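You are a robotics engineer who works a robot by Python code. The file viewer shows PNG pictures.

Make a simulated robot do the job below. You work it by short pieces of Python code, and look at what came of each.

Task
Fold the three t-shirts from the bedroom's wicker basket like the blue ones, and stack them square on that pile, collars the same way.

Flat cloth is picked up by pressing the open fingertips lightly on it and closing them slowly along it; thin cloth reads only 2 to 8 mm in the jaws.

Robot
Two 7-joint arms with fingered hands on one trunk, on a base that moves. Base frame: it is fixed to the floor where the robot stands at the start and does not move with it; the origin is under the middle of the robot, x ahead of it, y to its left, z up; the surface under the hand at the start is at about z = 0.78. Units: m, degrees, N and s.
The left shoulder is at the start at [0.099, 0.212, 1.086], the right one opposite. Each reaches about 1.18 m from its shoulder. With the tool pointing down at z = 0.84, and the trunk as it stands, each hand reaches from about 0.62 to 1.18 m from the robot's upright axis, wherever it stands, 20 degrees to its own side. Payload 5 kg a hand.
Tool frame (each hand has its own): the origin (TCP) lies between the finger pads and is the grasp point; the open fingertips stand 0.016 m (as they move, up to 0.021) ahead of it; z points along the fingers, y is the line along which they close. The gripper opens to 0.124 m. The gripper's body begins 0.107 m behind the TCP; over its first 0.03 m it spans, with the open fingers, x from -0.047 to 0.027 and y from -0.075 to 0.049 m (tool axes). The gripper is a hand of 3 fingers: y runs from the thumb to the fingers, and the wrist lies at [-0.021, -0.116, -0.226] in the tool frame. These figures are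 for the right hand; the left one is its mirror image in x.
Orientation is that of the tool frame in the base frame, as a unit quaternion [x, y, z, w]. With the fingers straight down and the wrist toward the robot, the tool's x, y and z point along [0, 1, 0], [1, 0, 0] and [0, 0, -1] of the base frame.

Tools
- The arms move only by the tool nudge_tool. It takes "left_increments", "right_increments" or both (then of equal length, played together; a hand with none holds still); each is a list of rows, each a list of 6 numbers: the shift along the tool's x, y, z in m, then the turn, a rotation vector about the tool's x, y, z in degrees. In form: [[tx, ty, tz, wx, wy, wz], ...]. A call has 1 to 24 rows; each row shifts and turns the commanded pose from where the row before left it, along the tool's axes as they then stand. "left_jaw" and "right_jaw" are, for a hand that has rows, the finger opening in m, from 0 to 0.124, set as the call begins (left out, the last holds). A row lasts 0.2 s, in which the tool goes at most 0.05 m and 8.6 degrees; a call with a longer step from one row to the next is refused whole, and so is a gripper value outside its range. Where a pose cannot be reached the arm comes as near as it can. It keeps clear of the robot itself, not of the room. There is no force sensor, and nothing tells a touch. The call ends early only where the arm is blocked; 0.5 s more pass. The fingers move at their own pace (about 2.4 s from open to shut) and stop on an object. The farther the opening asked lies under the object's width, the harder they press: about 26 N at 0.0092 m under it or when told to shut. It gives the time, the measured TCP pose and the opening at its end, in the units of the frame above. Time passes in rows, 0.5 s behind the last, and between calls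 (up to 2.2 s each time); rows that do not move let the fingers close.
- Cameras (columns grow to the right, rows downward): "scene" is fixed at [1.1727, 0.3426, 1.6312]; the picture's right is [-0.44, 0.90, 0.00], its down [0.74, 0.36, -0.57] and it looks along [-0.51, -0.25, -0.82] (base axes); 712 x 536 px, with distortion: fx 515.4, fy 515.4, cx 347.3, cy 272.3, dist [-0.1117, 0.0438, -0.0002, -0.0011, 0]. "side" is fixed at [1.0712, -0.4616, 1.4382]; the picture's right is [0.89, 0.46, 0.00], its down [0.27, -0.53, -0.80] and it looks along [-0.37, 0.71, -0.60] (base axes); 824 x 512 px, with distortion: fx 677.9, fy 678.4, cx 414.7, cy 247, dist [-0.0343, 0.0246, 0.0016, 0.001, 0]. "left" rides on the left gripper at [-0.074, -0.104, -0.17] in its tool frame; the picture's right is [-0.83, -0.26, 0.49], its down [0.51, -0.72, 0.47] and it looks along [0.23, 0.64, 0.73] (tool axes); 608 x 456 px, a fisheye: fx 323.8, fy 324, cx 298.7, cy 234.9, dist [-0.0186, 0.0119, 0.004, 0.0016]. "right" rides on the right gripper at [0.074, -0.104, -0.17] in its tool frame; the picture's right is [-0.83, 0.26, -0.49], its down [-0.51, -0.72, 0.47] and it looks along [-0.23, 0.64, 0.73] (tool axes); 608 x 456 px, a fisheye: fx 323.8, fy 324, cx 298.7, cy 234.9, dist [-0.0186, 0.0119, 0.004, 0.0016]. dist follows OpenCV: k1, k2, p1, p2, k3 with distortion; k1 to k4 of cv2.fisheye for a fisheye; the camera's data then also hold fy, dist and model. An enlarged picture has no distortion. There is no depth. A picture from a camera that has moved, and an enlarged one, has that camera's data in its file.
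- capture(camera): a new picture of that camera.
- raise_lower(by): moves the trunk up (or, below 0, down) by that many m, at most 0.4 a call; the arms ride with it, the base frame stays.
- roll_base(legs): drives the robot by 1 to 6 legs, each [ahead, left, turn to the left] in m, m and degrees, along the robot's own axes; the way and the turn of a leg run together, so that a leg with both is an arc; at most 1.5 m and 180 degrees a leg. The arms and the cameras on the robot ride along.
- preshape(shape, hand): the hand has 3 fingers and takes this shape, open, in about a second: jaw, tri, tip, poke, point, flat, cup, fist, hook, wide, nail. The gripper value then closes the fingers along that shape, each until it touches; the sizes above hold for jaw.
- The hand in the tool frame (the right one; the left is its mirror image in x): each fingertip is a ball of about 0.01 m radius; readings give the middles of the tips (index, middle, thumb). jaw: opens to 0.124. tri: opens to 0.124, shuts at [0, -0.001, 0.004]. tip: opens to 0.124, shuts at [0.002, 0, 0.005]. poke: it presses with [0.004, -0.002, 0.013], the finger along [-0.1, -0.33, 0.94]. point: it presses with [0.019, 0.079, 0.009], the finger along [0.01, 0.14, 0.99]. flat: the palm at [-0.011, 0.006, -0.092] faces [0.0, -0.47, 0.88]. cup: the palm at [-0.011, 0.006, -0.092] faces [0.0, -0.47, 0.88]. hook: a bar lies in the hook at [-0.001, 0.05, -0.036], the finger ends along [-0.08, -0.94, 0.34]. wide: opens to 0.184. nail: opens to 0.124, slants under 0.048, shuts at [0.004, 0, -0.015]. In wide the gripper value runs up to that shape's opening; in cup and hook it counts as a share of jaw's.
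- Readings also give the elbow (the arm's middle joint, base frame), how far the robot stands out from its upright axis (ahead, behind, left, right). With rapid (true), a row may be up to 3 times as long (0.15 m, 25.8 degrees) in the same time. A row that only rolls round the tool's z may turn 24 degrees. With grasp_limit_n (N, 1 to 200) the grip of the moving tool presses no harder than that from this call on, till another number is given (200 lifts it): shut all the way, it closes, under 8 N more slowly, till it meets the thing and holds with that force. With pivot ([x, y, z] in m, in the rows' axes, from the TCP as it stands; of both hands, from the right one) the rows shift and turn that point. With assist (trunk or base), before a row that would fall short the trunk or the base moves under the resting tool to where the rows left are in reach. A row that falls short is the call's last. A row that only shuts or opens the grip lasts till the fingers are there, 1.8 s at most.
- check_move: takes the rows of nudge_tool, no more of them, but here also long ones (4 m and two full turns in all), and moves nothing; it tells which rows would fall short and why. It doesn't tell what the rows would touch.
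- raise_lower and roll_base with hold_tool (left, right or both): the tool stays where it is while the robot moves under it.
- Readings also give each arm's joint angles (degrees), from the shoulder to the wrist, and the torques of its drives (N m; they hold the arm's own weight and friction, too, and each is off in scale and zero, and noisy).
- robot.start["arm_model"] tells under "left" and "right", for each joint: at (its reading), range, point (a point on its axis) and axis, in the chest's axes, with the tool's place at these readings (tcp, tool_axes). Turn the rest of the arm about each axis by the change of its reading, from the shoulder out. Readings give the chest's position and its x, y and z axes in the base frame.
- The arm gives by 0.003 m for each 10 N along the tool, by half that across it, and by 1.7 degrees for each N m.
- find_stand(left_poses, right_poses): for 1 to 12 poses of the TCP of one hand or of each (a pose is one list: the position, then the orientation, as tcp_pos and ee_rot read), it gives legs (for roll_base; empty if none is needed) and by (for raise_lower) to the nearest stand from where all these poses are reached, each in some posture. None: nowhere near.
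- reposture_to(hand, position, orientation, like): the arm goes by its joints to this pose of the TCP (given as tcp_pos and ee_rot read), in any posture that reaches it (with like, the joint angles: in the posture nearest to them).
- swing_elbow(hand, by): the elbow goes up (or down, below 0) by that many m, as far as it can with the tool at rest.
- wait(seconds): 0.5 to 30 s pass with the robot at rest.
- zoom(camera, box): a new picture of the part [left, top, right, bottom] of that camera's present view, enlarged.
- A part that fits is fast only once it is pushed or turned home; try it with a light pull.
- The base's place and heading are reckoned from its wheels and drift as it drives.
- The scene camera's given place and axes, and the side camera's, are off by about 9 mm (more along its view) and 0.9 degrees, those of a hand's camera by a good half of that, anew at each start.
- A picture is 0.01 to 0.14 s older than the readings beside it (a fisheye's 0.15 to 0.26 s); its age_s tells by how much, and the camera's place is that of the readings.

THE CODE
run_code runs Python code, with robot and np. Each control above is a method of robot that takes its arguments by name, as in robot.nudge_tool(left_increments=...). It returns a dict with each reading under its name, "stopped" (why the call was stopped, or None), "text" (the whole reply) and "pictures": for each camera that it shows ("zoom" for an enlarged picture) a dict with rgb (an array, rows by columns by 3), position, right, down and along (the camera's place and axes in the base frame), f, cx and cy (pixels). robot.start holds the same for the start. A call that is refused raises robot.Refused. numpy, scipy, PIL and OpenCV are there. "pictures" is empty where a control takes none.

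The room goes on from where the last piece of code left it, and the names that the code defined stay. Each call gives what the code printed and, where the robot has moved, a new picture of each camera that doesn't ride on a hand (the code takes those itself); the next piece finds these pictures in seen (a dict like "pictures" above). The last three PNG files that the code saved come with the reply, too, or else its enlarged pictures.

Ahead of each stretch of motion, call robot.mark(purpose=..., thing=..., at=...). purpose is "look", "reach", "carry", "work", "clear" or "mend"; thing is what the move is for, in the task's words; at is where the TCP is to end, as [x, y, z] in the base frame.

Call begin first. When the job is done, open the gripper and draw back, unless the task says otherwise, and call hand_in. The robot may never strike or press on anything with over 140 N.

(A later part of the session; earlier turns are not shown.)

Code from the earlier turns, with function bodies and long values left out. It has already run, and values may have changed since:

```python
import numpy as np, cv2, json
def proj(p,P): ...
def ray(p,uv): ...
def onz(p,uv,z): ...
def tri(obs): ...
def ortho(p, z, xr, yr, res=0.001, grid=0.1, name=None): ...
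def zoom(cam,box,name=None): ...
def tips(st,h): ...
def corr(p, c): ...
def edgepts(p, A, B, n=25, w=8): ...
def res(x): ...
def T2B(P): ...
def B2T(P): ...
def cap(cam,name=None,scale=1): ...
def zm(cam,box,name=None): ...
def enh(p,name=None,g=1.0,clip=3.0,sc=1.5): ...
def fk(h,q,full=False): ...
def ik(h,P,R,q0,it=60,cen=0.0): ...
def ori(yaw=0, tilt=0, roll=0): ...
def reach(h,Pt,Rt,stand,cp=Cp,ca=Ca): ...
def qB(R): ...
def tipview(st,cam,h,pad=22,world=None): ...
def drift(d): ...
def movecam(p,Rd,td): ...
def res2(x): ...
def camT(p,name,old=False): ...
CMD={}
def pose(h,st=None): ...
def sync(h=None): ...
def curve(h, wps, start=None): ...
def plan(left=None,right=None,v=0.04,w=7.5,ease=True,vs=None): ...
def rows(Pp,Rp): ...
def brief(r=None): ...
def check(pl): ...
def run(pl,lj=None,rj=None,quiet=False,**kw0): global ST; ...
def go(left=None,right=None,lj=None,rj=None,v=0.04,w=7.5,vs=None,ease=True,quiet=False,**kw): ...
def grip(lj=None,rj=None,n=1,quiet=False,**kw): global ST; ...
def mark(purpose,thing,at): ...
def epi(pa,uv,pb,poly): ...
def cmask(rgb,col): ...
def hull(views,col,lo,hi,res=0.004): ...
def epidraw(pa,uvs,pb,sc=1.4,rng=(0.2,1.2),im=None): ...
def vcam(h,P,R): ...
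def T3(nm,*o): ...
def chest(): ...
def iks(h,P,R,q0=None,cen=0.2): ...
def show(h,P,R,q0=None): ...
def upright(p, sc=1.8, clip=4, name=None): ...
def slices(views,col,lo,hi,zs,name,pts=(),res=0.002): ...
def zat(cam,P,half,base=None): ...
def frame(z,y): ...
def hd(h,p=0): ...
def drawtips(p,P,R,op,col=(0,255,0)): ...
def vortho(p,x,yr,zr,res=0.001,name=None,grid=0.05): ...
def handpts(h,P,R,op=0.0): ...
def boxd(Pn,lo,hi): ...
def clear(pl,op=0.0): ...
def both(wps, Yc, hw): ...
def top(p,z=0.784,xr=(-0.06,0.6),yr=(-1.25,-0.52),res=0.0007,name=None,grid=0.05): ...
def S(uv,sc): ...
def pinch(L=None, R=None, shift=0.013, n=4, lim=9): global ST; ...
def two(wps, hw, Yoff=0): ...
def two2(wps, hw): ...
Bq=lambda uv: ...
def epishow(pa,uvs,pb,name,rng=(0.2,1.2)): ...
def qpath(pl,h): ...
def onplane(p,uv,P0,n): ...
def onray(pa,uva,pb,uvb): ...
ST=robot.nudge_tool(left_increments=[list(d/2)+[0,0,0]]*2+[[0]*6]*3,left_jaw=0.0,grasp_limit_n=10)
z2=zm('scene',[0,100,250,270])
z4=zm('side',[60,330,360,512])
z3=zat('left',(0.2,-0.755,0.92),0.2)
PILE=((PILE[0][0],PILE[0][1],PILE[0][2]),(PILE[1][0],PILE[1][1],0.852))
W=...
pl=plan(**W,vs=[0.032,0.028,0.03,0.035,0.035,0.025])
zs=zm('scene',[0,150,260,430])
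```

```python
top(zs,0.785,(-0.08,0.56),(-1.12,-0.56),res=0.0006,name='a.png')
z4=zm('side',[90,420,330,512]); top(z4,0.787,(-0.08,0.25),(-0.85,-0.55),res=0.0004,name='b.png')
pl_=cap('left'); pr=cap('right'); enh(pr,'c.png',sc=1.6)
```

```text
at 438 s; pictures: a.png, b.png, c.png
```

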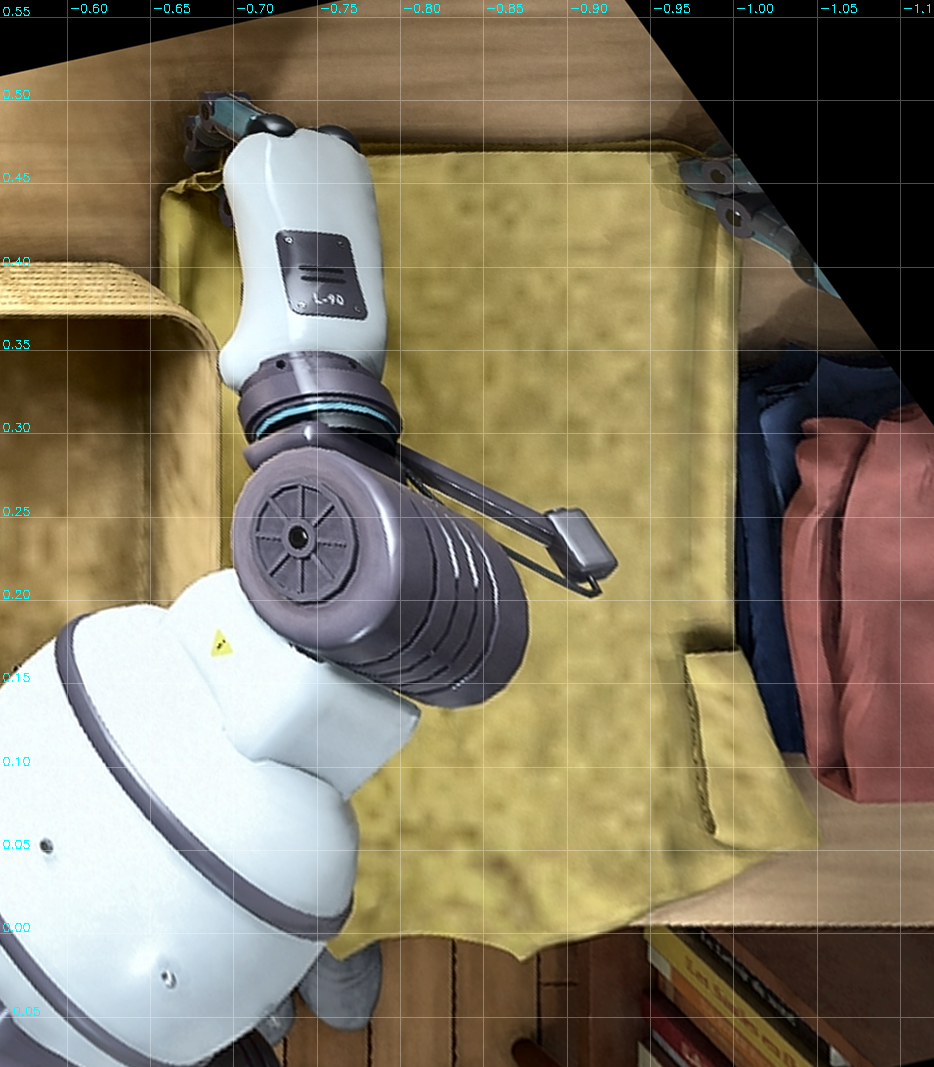

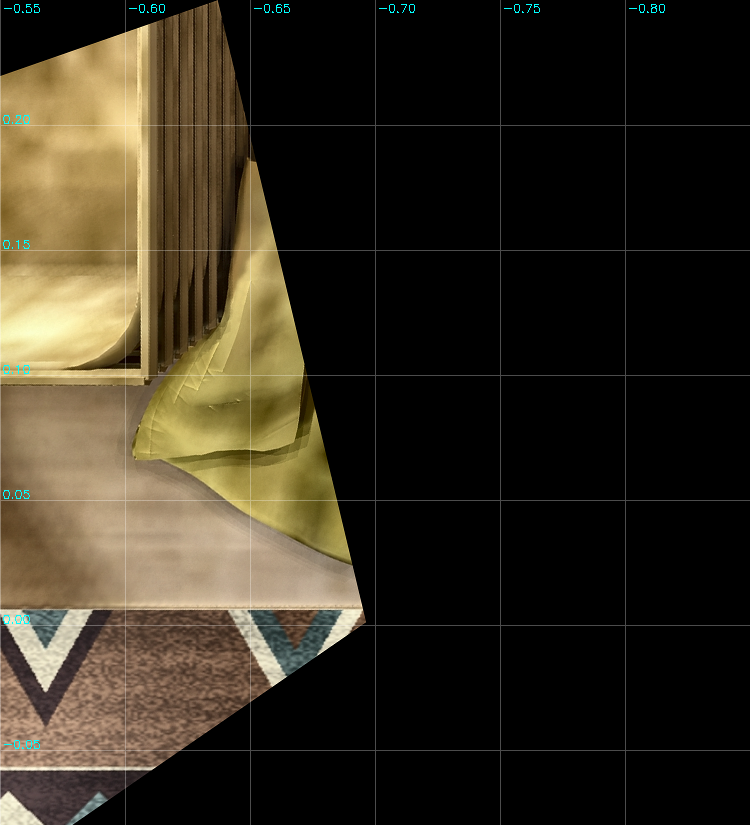

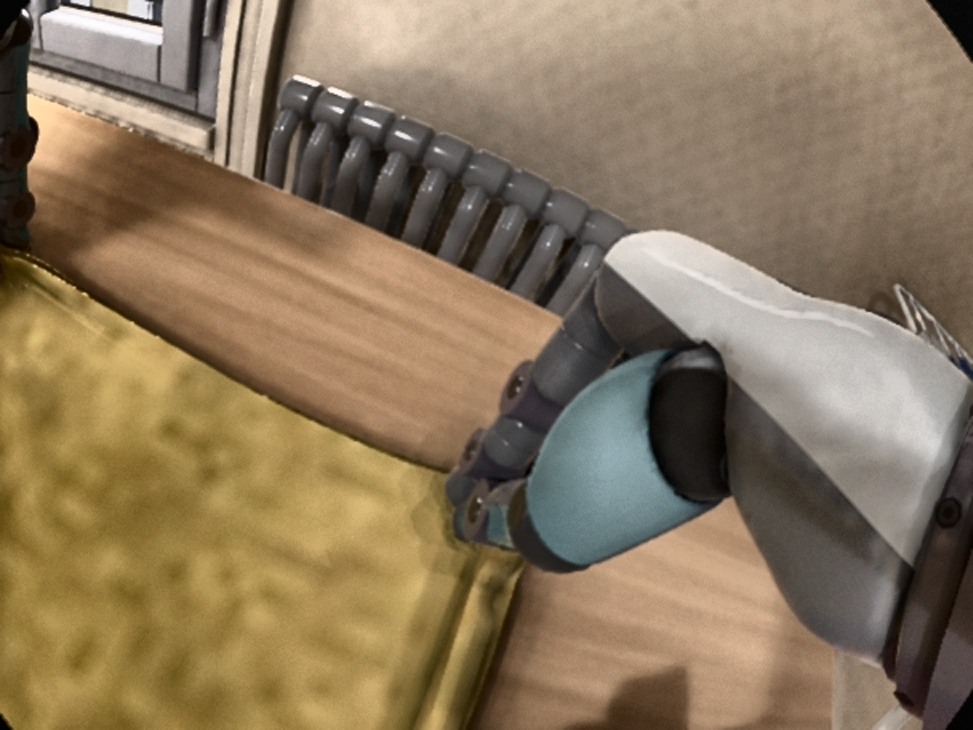

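```python
def armpts(h,P,R,q0,op=0.04):
    q,e,pts=iks(h,P,R,q0,cen=0); X,r_=handpts(h,P,R,op)
    fa=np.linspace(pts[3],pts[5],9); rr=np.array([.06,.055,.055,.07,.078,.075,.06,.055,.06]); ua=np.linspace(pts[1],pts[3],5)
    return np.vstack([X,fa,ua]),np.r_[r_,rr,[.06]*5],q,e
def armarm(pl,op=0.04):
    N=len(next(iter(pl.values()))[0]); qs={h:ST[h+'_joint angles'] for h in ('left','right')}; d=[]
    for i in range(N):
        o={}
        for h in qs:
            P,R=(pl[h][0][i],pl[h][1][i]) if h in pl else CMD[h]
            X,r_,qs[h],e=armpts(h,P,R,qs[h],op); o[h]=(X,r_)
        D=np.linalg.norm(o['left'][0][:,None]-o['right'][0][None],axis=2)-o['left'][1][:,None]-o['right'][1][None]; d.append(D.min())
    print('arm-arm',np.round(d,3))
Lo=ori(-105,0,0)
pl=plan(left=[((0.468,-0.69,0.84),ori(-5,0,-10)),((0.38,-0.75,0.92),ori(-30,0,-8)),((0.18,-0.90,0.91),ori(-80,0,-2)),((0.07,-1.025,0.85),Lo),((0.063,-1.04,0.797),Lo)],v=0.04)
clear(pl,0.04); armarm(pl); qpath(pl,'left')
```

```text
left clear: basket 0.017@0 table 0.002 pile 0.015 arm 0.048 ikerr 0.000 end q [ 79   4 -64  92  68 -77 -32]
arm-arm [ 0.143  0.148  0.159  0.169  0.162  0.122  0.089  0.062  0.048  0.04
  0.051  0.058  0.057  0.032  0.012 -0.008 -0.009 -0.009 -0.     0.009]
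[[ 83  17 -43  69  32 -67  36  -3 -42  95   0]
 [ 87  19 -43  74  43 -72  22  -2 -40  97   0]
 [ 86  20 -44  86  54 -77  10  -2 -40  97   0]
 [ 85  19 -47  94  61 -80  -2  -3 -40  96   0]
 [ 85  15 -52  98  68 -82 -14  -2 -44  95   0]
 [ 83   8 -58  98  69 -82 -22  -2 -50  93   0]
 [ 80   4 -63  93  68 -78 -31  -4 -54  91   0]]
at 438 s; pictures: none, as the robot has not moved
```

```python
Lh=ori(-44,1,2); Rs=ori(76,0,0)
pl=plan(left=[((0.488,-0.688,0.808),ori(0,0,-10)),((0.492,-0.70,0.85),ori(-3,0,-9)),((0.48,-0.82,0.885),ori(-22,0,-3)),((0.465,-0.965,0.855),Lh)],
        right=[((0.488,-0.968,0.809),ori(0,0,10)),((0.48,-0.975,0.865),ori(3,0,10)),((0.28,-1.03,0.945),ori(40,0,5)),((0.066,-1.04,0.865),Rs)],vs=[0.005,0.022,0.04,0.04])
print(len(pl['left'][0])); r=check(pl); clear(pl,0.04); armarm(pl); qpath(pl,'left'); qpath(pl,'right')
```

```text
21
check: every row is in reach
left fingertips at the last pose, as now bent (base frame): [[1.099, -0.423, 0.85], [1.108, -0.402, 0.851], [1.088, -0.408, 0.851]]
right fingertips at the last pose, as now bent (base frame): [[0.718, -0.584, 0.864], [0.741, -0.578, 0.862], [0.727, -0.593, 0.863]]
left clear: basket 0.017@0 table 0.005 pile 0.078 arm 0.048 ikerr 0.000 end q [ 98  -7 -51  42  47 -60  -7]
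right clear: basket 0.275@0 table 0.005 pile 0.012 arm 0.147 ikerr 0.000 end q [ 65  73 -41 119  99 -63 -42]
hand-hand 0.124@14
arm-arm [0.143 0.143 0.143 0.143 0.143 0.144 0.146 0.147 0.154 0.165 0.181 0.17
 0.148 0.132 0.124 0.126 0.133 0.147 0.17  0.192 0.199]
[[ 83  17 -43  69  32 -67  36  -3 -42  95   0]
 [ 84  16 -43  66  32 -66  35  -2 -43  95   0]
 [ 87  15 -43  65  33 -67  33  -1 -43  97   0]
 [ 90  13 -44  64  36 -69  26   0 -45  99   0]
 [ 93   9 -47  61  39 -69  19   2 -49 101   0]
 [ 95   3 -49  56  42 -67  10   3 -54 102   0]
 [ 97  -3 -51  47  45 -62  -2   3 -59 104   0]]
[[  87   32  -51   69   48  -59   31   -6 -119   99    0]
 [  88   31  -51   66   49  -59   29   -5 -118  100    0]
 [  90   31  -51   66   51  -60   27   -4 -118  101    0]
 [  91   37  -49   73   61  -65   14   -6 -122  103    0]
 [  86   50  -45   92   75  -70   -1  -13 -131  104    0]
 [  80   60  -42  105   88  -70  -16  -20 -136  105    0]
 [  69   69  -41  115   97  -66  -34  -28 -140  107    0]]
at 438 s; pictures: scene, side
```

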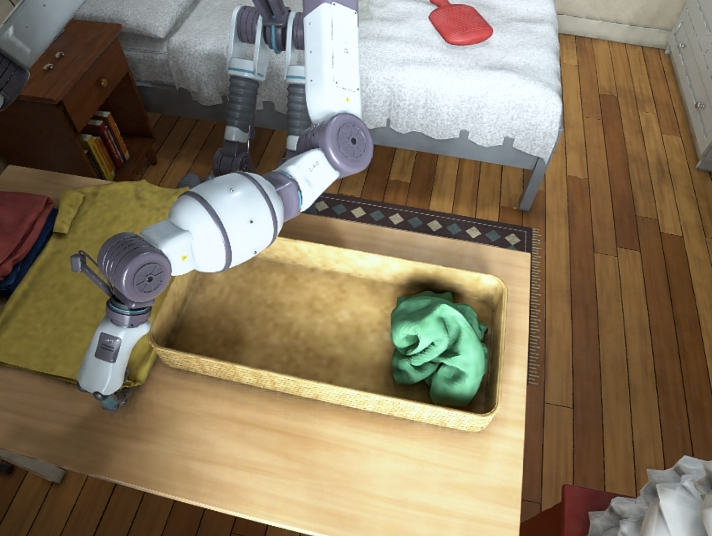

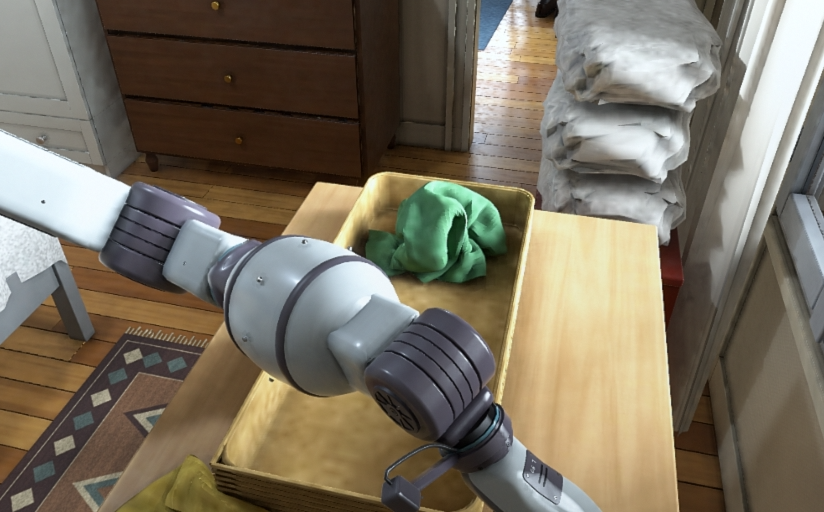

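```python
pl=plan(left=[((0.488,-0.688,0.808),ori(0,0,-10)),((0.492,-0.70,0.85),ori(-3,0,-9)),((0.48,-0.81,0.885),ori(-20,0,-3)),((0.47,-0.925,0.875),ori(-38,1,1)),((0.465,-0.965,0.855),Lh)],
        right=[((0.488,-0.968,0.809),ori(0,0,10)),((0.48,-0.975,0.865),ori(3,0,10)),((0.30,-1.025,0.945),ori(36,0,5)),((0.12,-1.04,0.918),ori(68,0,1)),((0.064,-1.04,0.865),Rs)],vs=[0.005,0.022,0.04,0.04,0.035])
print(len(pl['left'][0])); clear(pl,0.04)
mark('reach','yellow t-shirt right hem corner and sleeve',(0.465,-0.965,0.855))
run(pl,lj=0.04,rj=0.04)
zs=zm('scene',[0,150,260,430]); top(zs,0.785,(-0.08,0.56),(-1.12,-0.56),res=0.0006,name='a.png')
pl_=cap('left'); pr=cap('right'); top(pl_,0.785,(0.33,0.56),(-1.1,-0.85),res=0.0003,name='b.png'); top(pr,0.788,(-0.05,0.22),(-1.15,-0.88),res=0.0003,name='c.png');
```

```text
21
left clear: basket 0.017@0 table 0.005 pile 0.078 arm 0.048 ikerr 0.000 end q [ 97  -7 -51  43  47 -60  -7]
right clear: basket 0.275@0 table 0.005 pile 0.019 arm 0.147 ikerr 0.000 end q [ 65  73 -42 119  99 -63 -42]
hand-hand 0.120@14
t=442.1 stop=None
 left p=[ 0.4628 -0.9636  0.8549] err=[-2.2  1.4 -0.1] 0.2deg open=0.0380 q=[101  -4 -63  44  57 -56  -3] el=[ 0.04 -0.6   1.07]
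 right p=[ 0.0599 -1.0405  0.8674] err=[-4.1 -0.5  2.4] 0.4deg open=0.0394 q=[ 65  74 -43 120  99 -62 -42] el=[-0.31 -1.41  1.09]
at 442 s; pictures: scene, side, a.png, b.png, c.png
```

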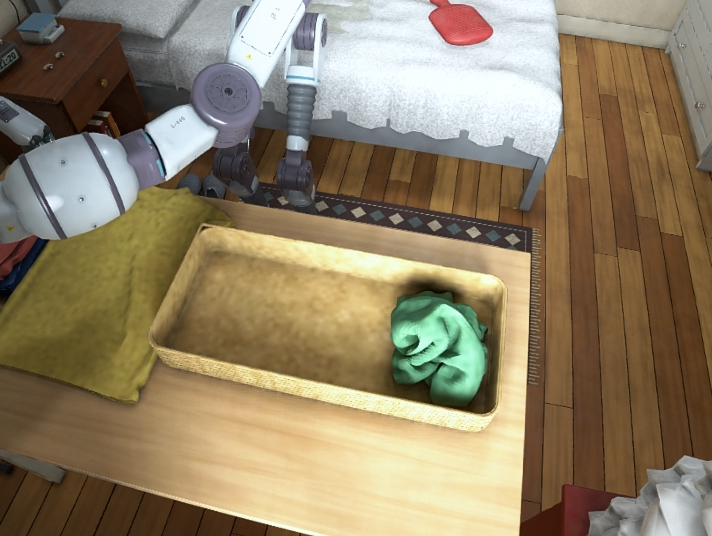

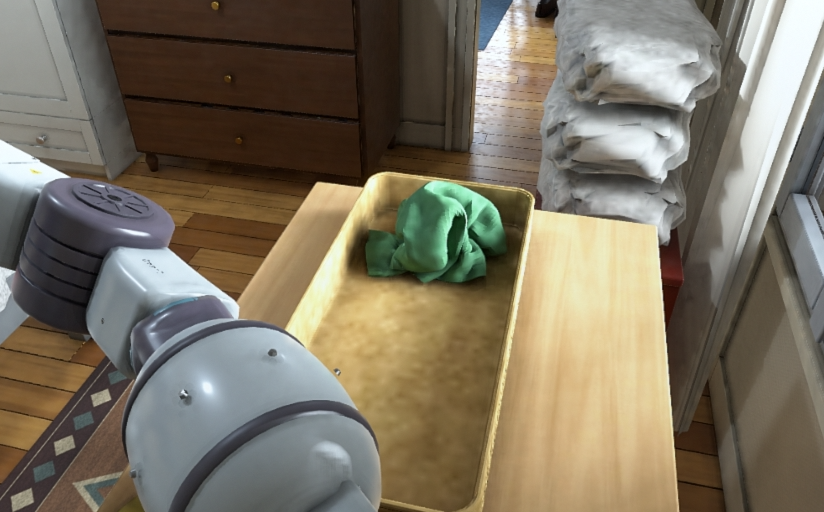

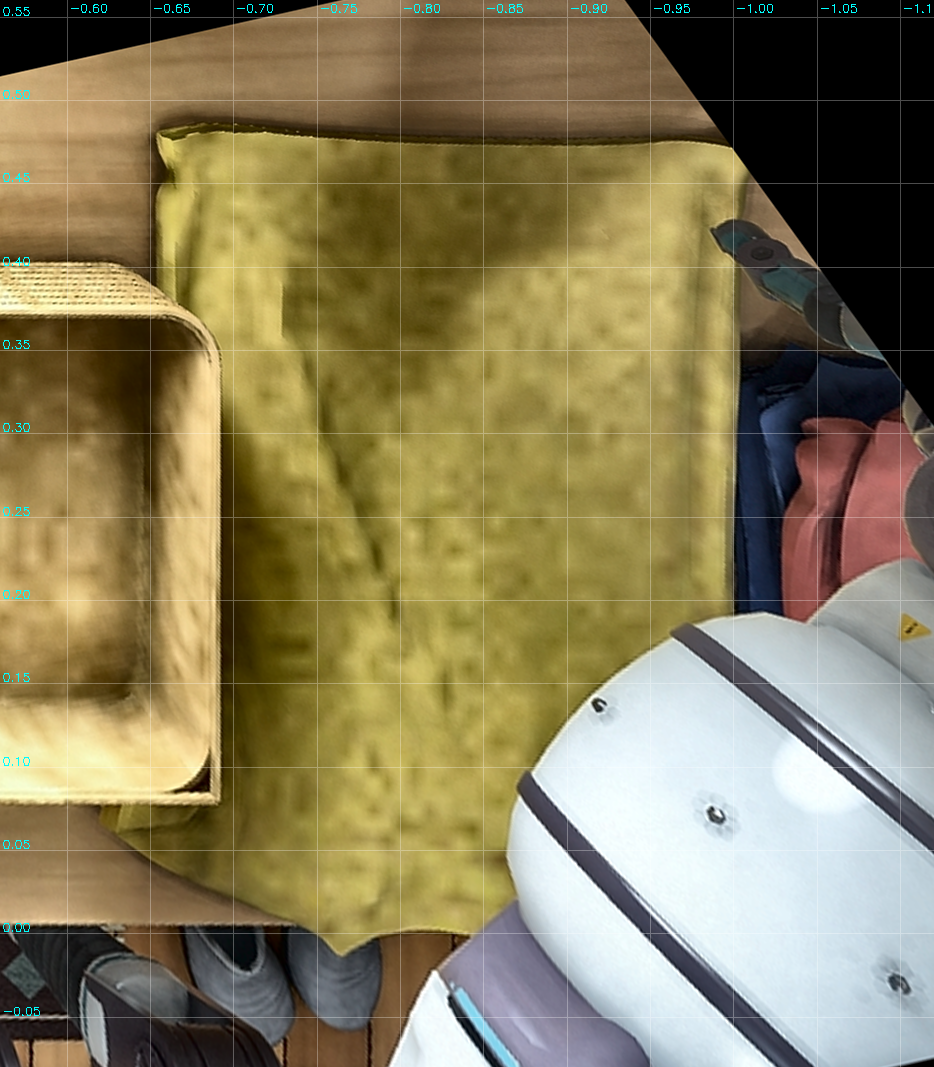

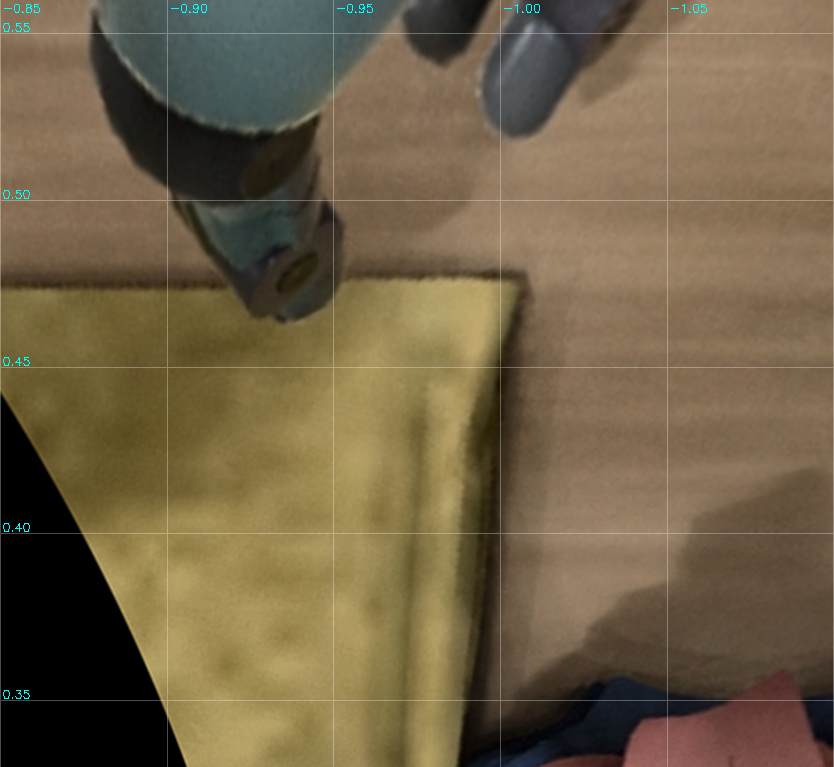

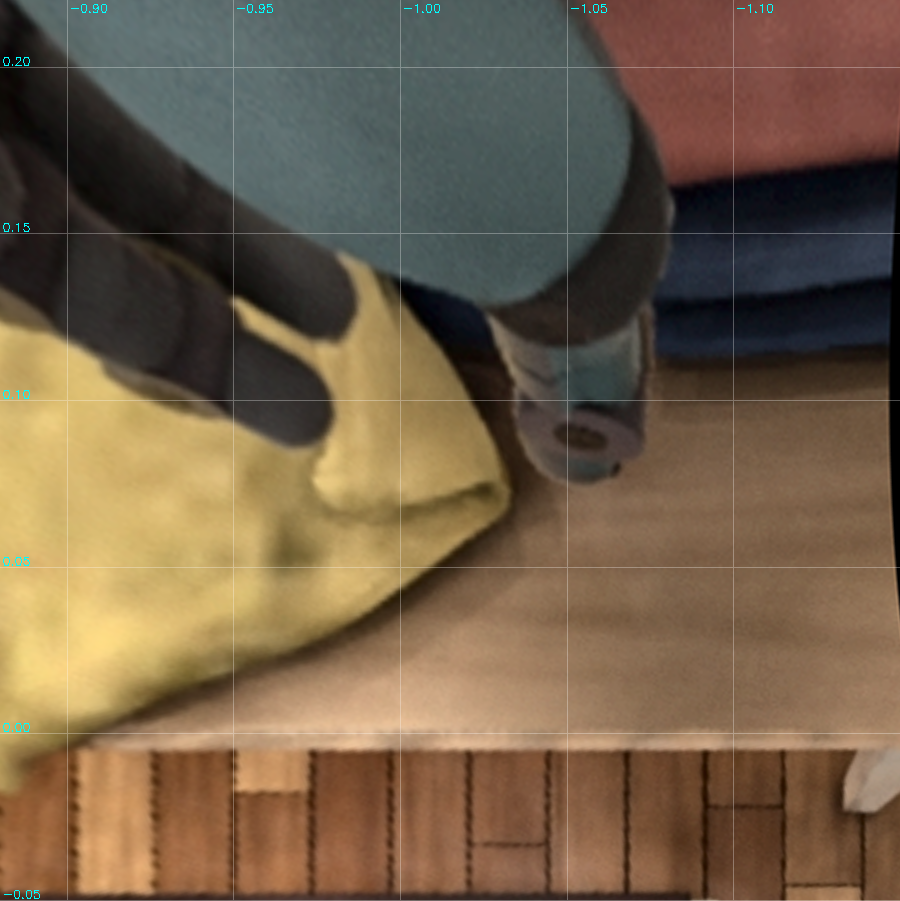

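```python
Rs=ori(82,0,0)
pl=plan(left=[((0.468,-0.993,0.82),Lh),((0.470,-0.999,0.7965),Lh)],right=[((0.076,-1.028,0.83),Rs),((0.079,-1.026,0.7955),Rs)],vs=[0.025,0.014])
clear(pl,0.04)
mark('reach','yellow t-shirt right hem corner and sleeve',(0.470,-0.999,0.7965))
run(pl)
pinch(L=-0.011,R=0.008,n=4,lim=9)
pl_=cap('left'); pr=cap('right'); enh(zat('left',(0.46,-0.99,0.79),0.06),'b.png',sc=1.3); enh(zat('right',(0.075,-1.02,0.79),0.06),'c.png',sc=1.3);
```

```text
left clear: basket 0.209@6 table 0.001 pile 0.057 arm 0.142 ikerr 0.000 end q [101 -13 -63  27  59 -49 -11]
right clear: basket 0.304@6 table -0.000 pile 0.000 arm 0.171 ikerr 0.000 end q [ 64  67 -46 113  97 -63 -51]
hand-hand 0.192@4
t=443.8 stop=None
 left p=[ 0.4677 -1.0001  0.7976] err=[-2.3 -1.1  1.1] 0.2deg open=0.0377 q=[104 -11 -77  28  72 -45  -7] el=[ 0.03 -0.66  1.08]
 right p=[ 0.0757 -1.026   0.7992] err=[-3.3  0.   3.7] 0.2deg open=0.0394 q=[ 63  68 -46 114  97 -63 -51] el=[-0.29 -1.39  1.04]
t=445.5 stop=None
 left p=[ 0.4602 -0.9931  0.7987] err=[-1.9 -1.8  2.2] 0.2deg open=0.0000 q=[103  -7 -78  34  70 -46  -3] el=[ 0.03 -0.64  1.08]
 right p=[ 0.0755 -1.0174  0.7996] err=[-4.6  0.7  4.1] 0.2deg open=0.0000 q=[ 64  67 -46 114  96 -63 -50] el=[-0.28 -1.39  1.04]
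at 446 s; pictures: scene, side, b.png, c.png
```

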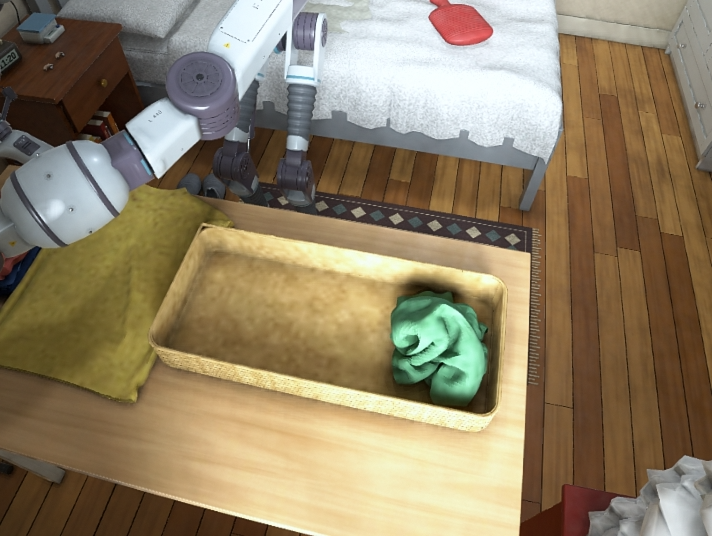

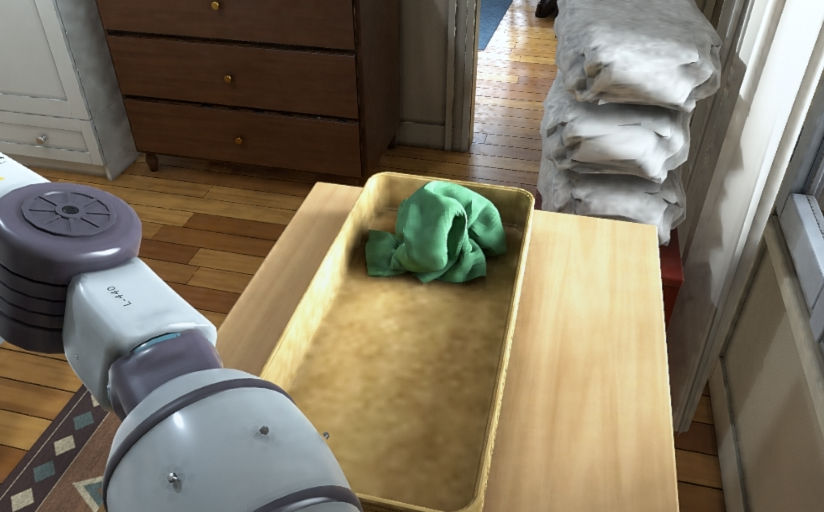

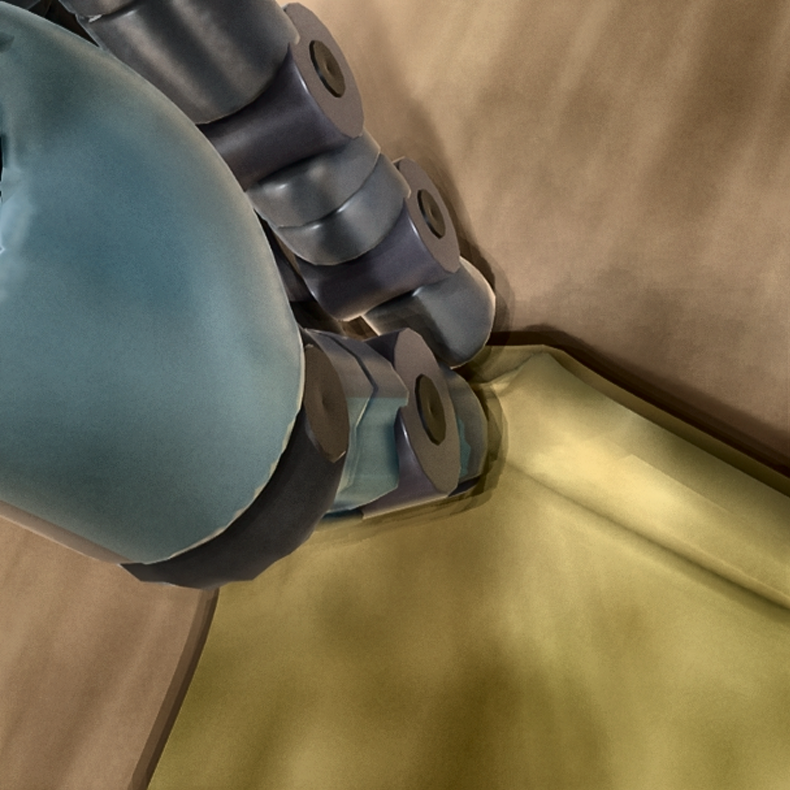

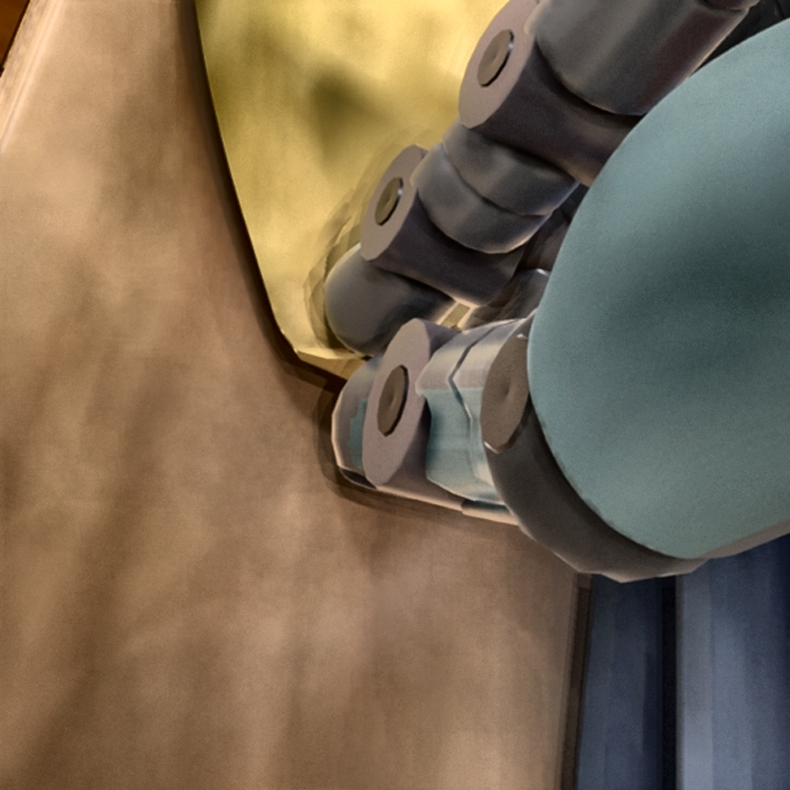

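```python
WL=[((0.464,-0.978,0.838),ori(-54,1,6)),((0.467,-0.921,0.860),ori(-70,0,12)),((0.469,-0.875,0.842),ori(-84,0,17)),((0.470,-0.855,0.808),ori(-90,0,19))]
WR=[((0.078,-0.997,0.855),ori(83,0,2)),((0.077,-0.915,0.888),ori(86,0,6)),((0.077,-0.845,0.862),ori(88,0,10)),((0.078,-0.818,0.814),ori(90,0,12))]
pl=plan(left=WL,right=WR,v=0.022,w=5); print(len(pl['left'][0])); r=check(pl); clear(pl); armarm(pl,0); qpath(pl,'left')
```

```text
16
check: every row is in reach
left fingertips at the last pose, as now bent (base frame): [[1.072, -0.309, 0.801], [1.093, -0.304, 0.808], [1.077, -0.293, 0.805]]
right fingertips at the last pose, as now bent (base frame): [[0.676, -0.36, 0.811], [0.698, -0.352, 0.807], [0.689, -0.374, 0.81]]
left clear: basket 0.100@15 table 0.001 pile 0.056 arm 0.111 ikerr 0.000 end q [100   7 -69  44  89 -55 -71]
right clear: basket 0.108@15 table -0.000 pile 0.000 arm 0.142 ikerr 0.000 end q [ 76  43 -55 109  92 -77 -33]
hand-hand 0.173@9
arm-arm [0.179 0.178 0.175 0.172 0.169 0.165 0.16  0.153 0.147 0.141 0.135 0.13
 0.126 0.124 0.124 0.124]
[[103  -8 -78  33  70 -46  -5   3 -64 108   0]
 [105  -6 -77  36  73 -48 -14   4 -62 109   0]
 [106  -2 -75  41  77 -51 -27   4 -59 110   0]
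 [105   3 -73  45  82 -53 -43   4 -55 109   0]
 [102   6 -71  46  87 -55 -61   4 -52 107   0]
 [100   7 -69  44  89 -55 -71   3 -52 106   0]]
at 446 s; pictures: scene, side
```

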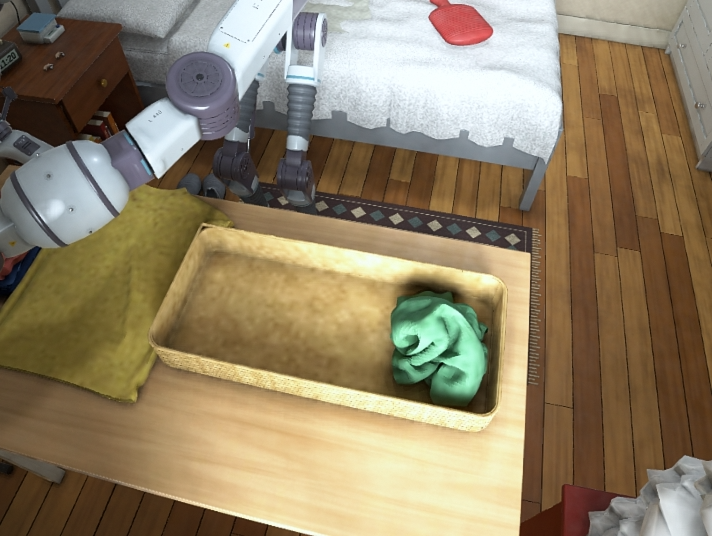

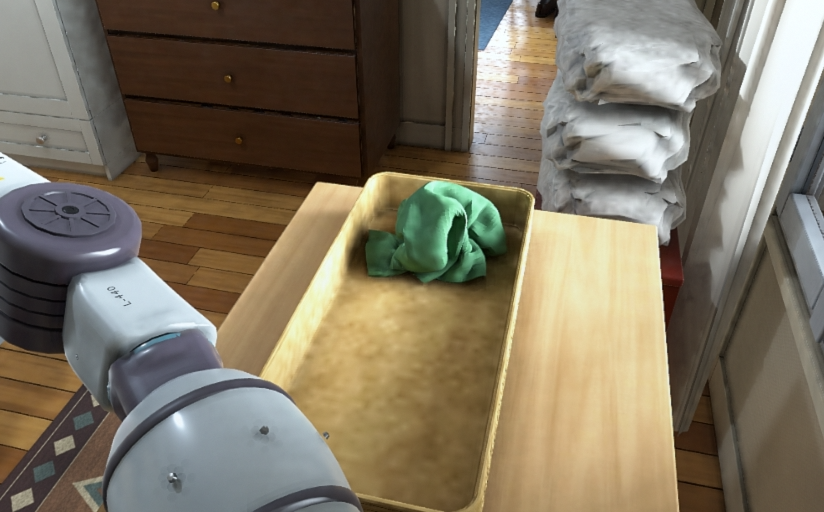

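```python
mark('work','yellow t-shirt, right side fold',(0.470,-0.855,0.808))
go(left=WL[:2],right=WR[:2],v=0.022,w=5)
pl_=cap('left'); pr=cap('right'); enh(pl_,'b.png',sc=1.5); enh(pr,'c.png',sc=1.5);
```

```text
t=448.5 stop=None
 left p=[ 0.4656 -0.922   0.8599] err=[-1.4 -1.  -0.1] 0.2deg open=0.0000 q=[107   2 -79  45  84 -51 -36] el=[ 0.05 -0.56  1.1 ]
 right p=[ 0.0753 -0.9161  0.8895] err=[-1.7 -1.1  1.5] 0.2deg open=0.0000 q=[ 76  56 -48 117  97 -76 -34] el=[-0.19 -1.34  1.02]
at 449 s; pictures: scene, side, b.png, c.png
```

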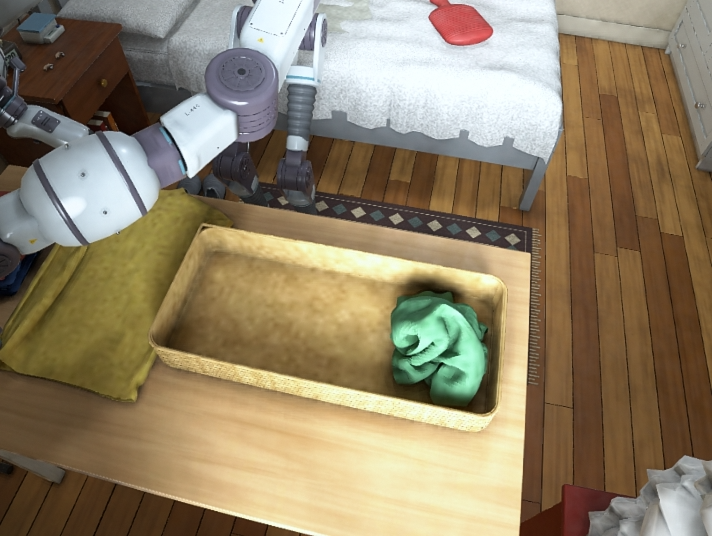

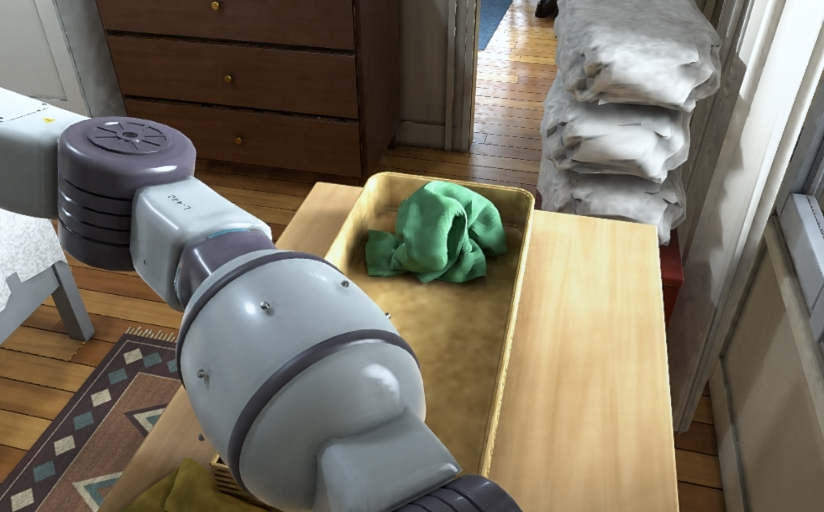

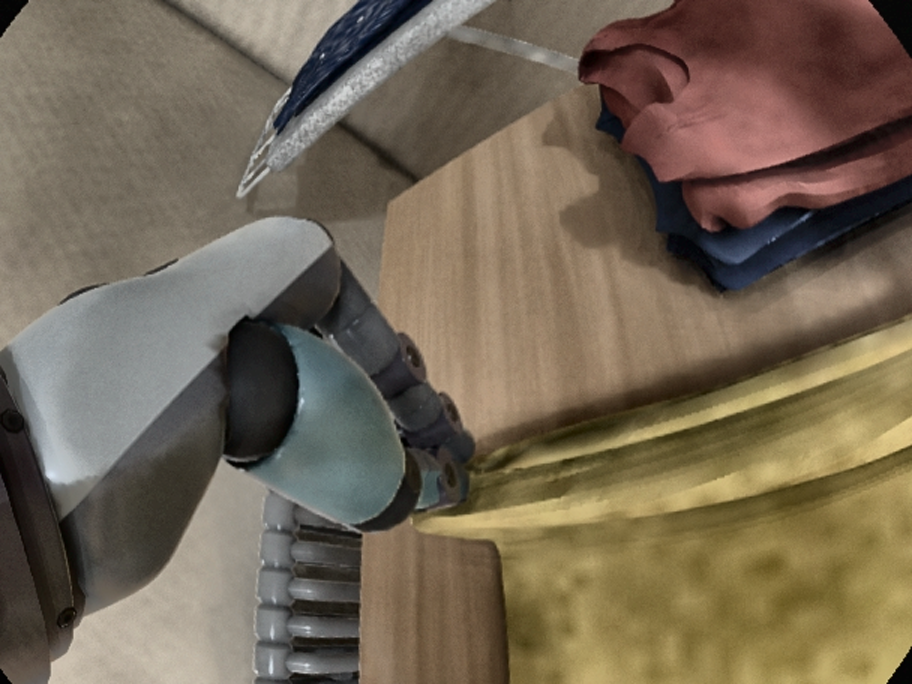

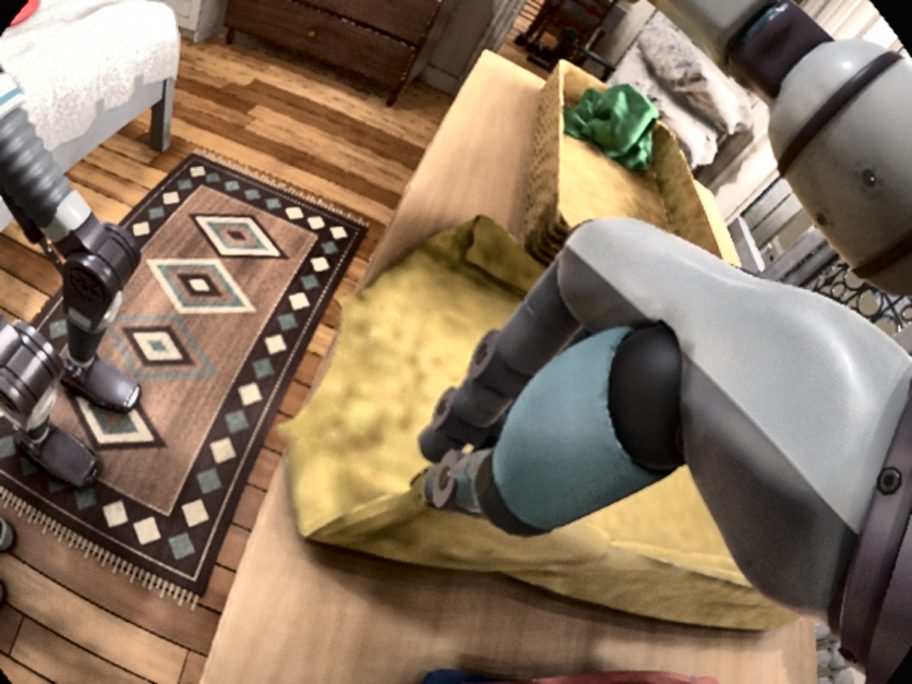

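```python
go(left=WL[2:],right=WR[2:],v=0.02,w=5)
pl_=cap('left'); pr=cap('right'); top(pl_,0.788,(0.1,0.53),(-1.03,-0.7),res=0.0005,name='b.png'); top(pr,0.788,(-0.05,0.42),(-1.03,-0.58),res=0.0005,name='c.png');
zs=zm('scene',[0,150,260,430]); top(zs,0.788,(-0.08,0.56),(-1.12,-0.56),res=0.0006,name='a.png');
```

```text
t=451.1 stop=None
 left p=[ 0.47   -0.855   0.8082] err=[-0.   0.   0.2] 0.3deg open=0.0000 q=[102   8 -74  45  93 -53 -70] el=[ 0.04 -0.51  1.06]
 right p=[ 0.0745 -0.8191  0.817 ] err=[-3.5 -1.1  3. ] 0.6deg open=0.0000 q=[ 76  44 -55 110  92 -76 -32] el=[-0.14 -1.27  0.97]
at 451 s; pictures: scene, side, b.png, c.png, a.png
```

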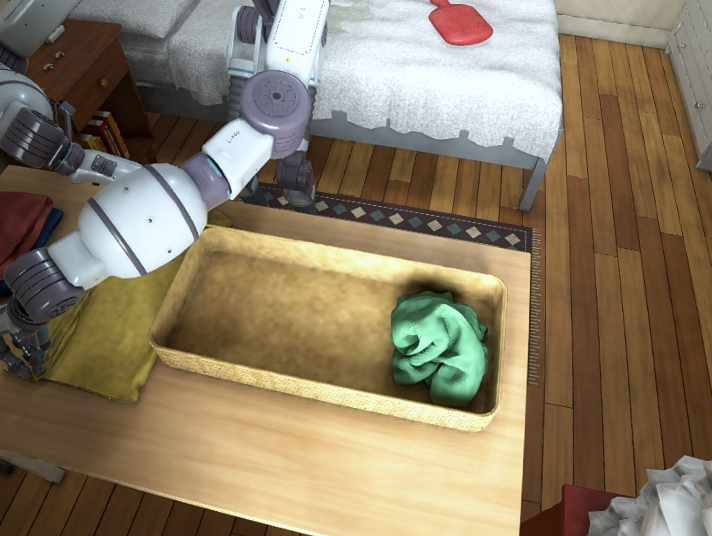

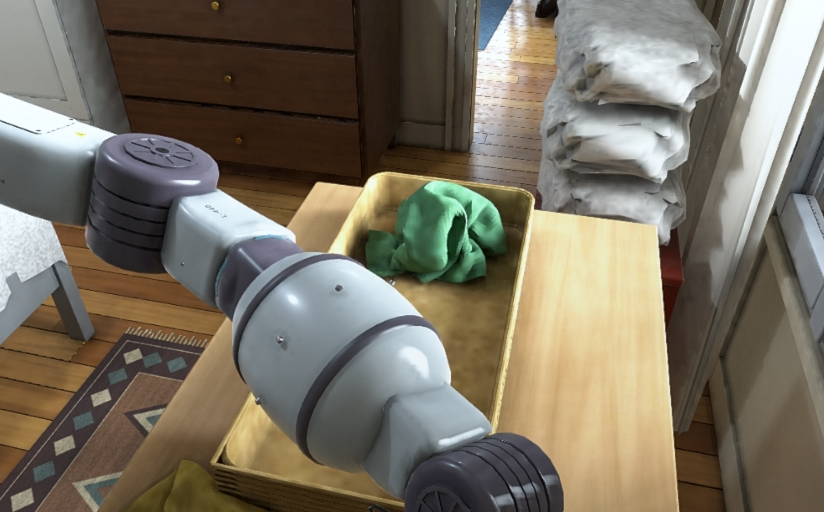

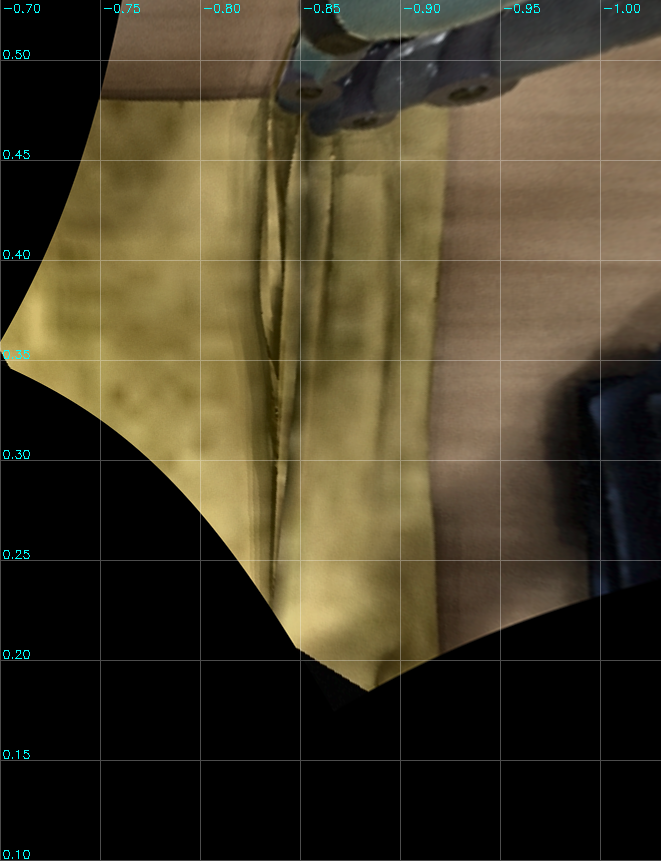

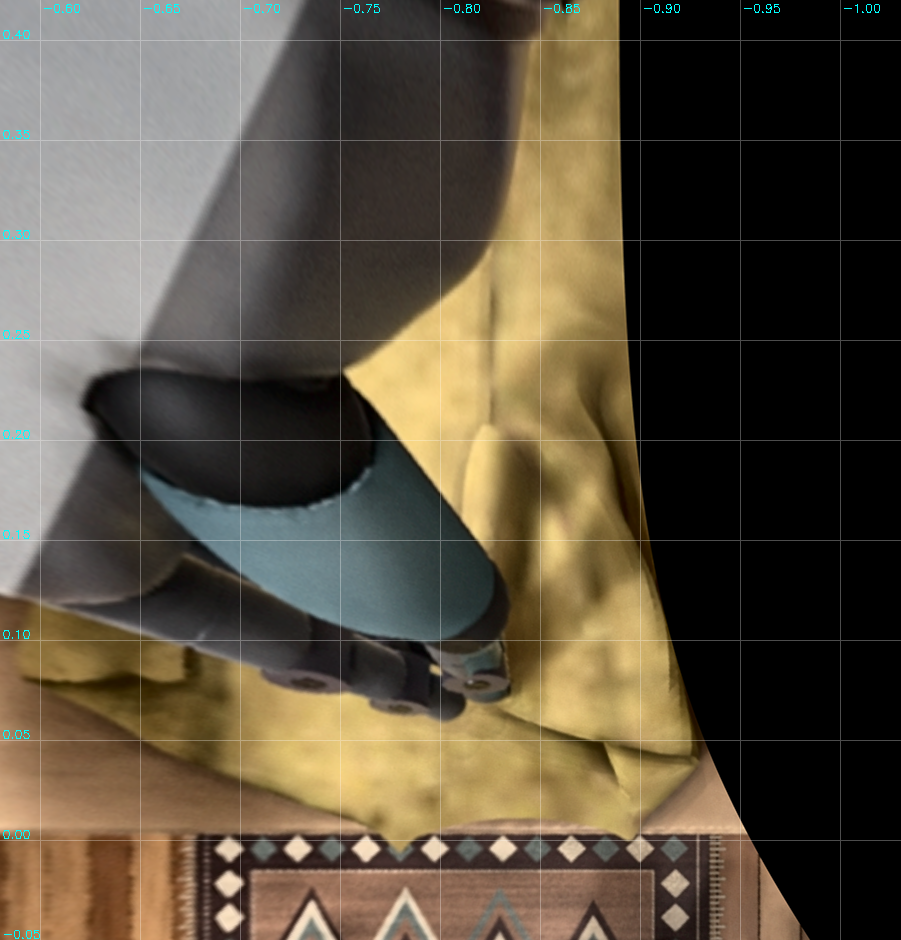

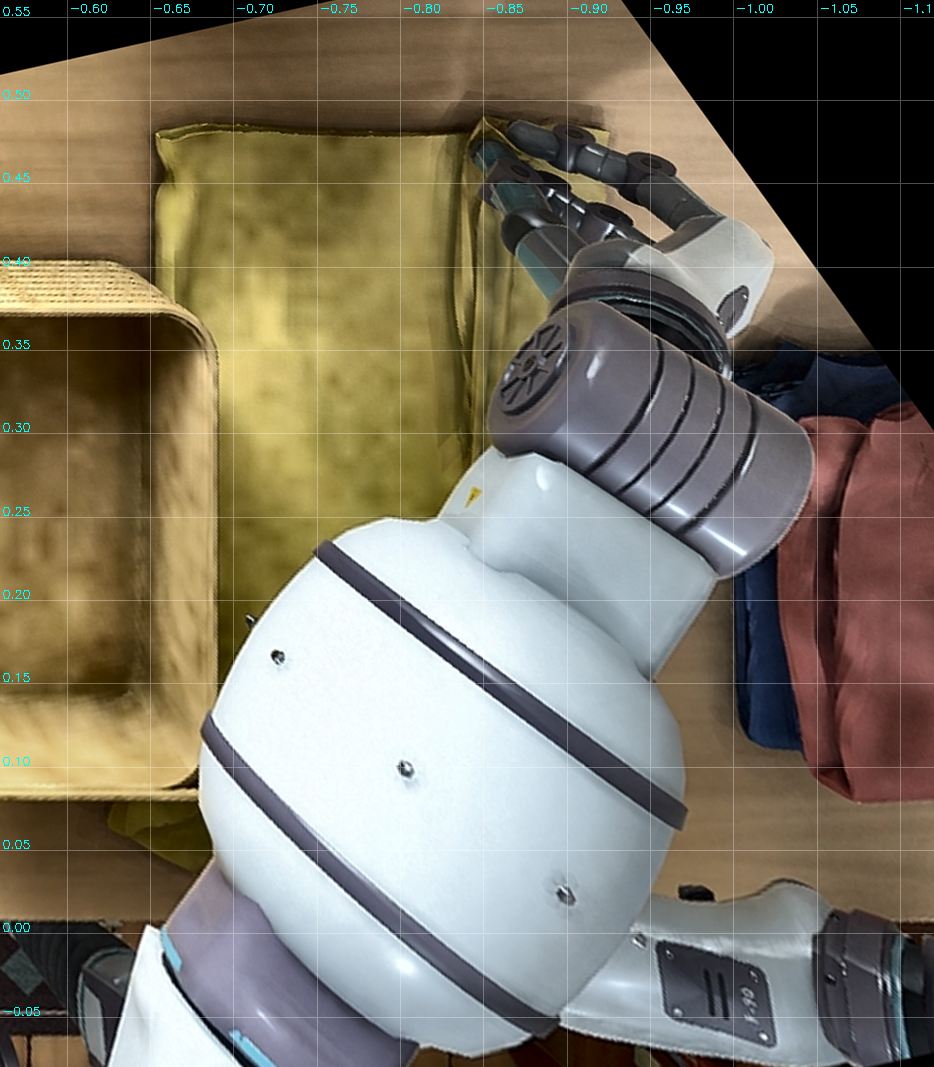

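```python
Lh=ori(-90,0,5); Rs=ori(106,0,0)
pl=plan(left=[((0.470,-0.838,0.812),ori(-90,0,19)),((0.470,-0.825,0.85),ori(-90,0,17)),((0.468,-0.745,0.875),ori(-90,0,11)),((0.465,-0.668,0.852),Lh)],
        right=[((0.078,-0.801,0.818),ori(90,0,12)),((0.076,-0.79,0.86),ori(92,0,10)),((0.07,-0.71,0.89),ori(99,0,5)),((0.07,-0.63,0.865),Rs)],vs=[0.0045,0.02,0.035,0.035])
print(len(pl['left'][0])); r=check(pl); clear(pl,0.04); armarm(pl); qpath(pl,'left'); qpath(pl,'right')
```

```text
14
check: every row is in reach
left fingertips at the last pose, as now bent (base frame): [[1.022, -0.128, 0.847], [1.044, -0.124, 0.848], [1.028, -0.112, 0.847]]
right fingertips at the last pose, as now bent (base frame): [[0.625, -0.181, 0.86], [0.645, -0.169, 0.861], [0.641, -0.192, 0.861]]
left clear: basket 0.049@13 table 0.010 pile 0.103 arm 0.112 ikerr 0.000 end q [106  16 -69  37 103 -74 -78]
right clear: basket 0.039@13 table 0.015 pile 0.099 arm 0.115 ikerr 0.000 end q [ 85  24 -62 108  83 -78 -33]
hand-hand 0.177@3
arm-arm [0.13  0.13  0.129 0.129 0.128 0.128 0.128 0.128 0.128 0.125 0.117 0.11
 0.106 0.104]
[[102   7 -74  45  93 -53 -70   4 -51 107   0]
 [102   8 -74  46  93 -53 -70   4 -50 107   0]
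 [103  10 -73  47  94 -55 -69   4 -49 108   0]
 [106  14 -71  46  98 -64 -70   4 -46 110   0]
 [106  16 -70  39 103 -73 -76   4 -44 110   0]]
[[  76   43  -55  109   92  -77  -33  -14 -127   96    0]
 [  77   42  -56  109   92  -77  -32  -14 -126   96    0]
 [  78   41  -55  110   92  -78  -31  -12 -125   97    0]
 [  84   35  -57  113   90  -80  -28   -8 -121   98    0]
 [  85   25  -61  109   84  -79  -32   -4 -114   96    0]]
at 451 s; pictures: scene, side
```

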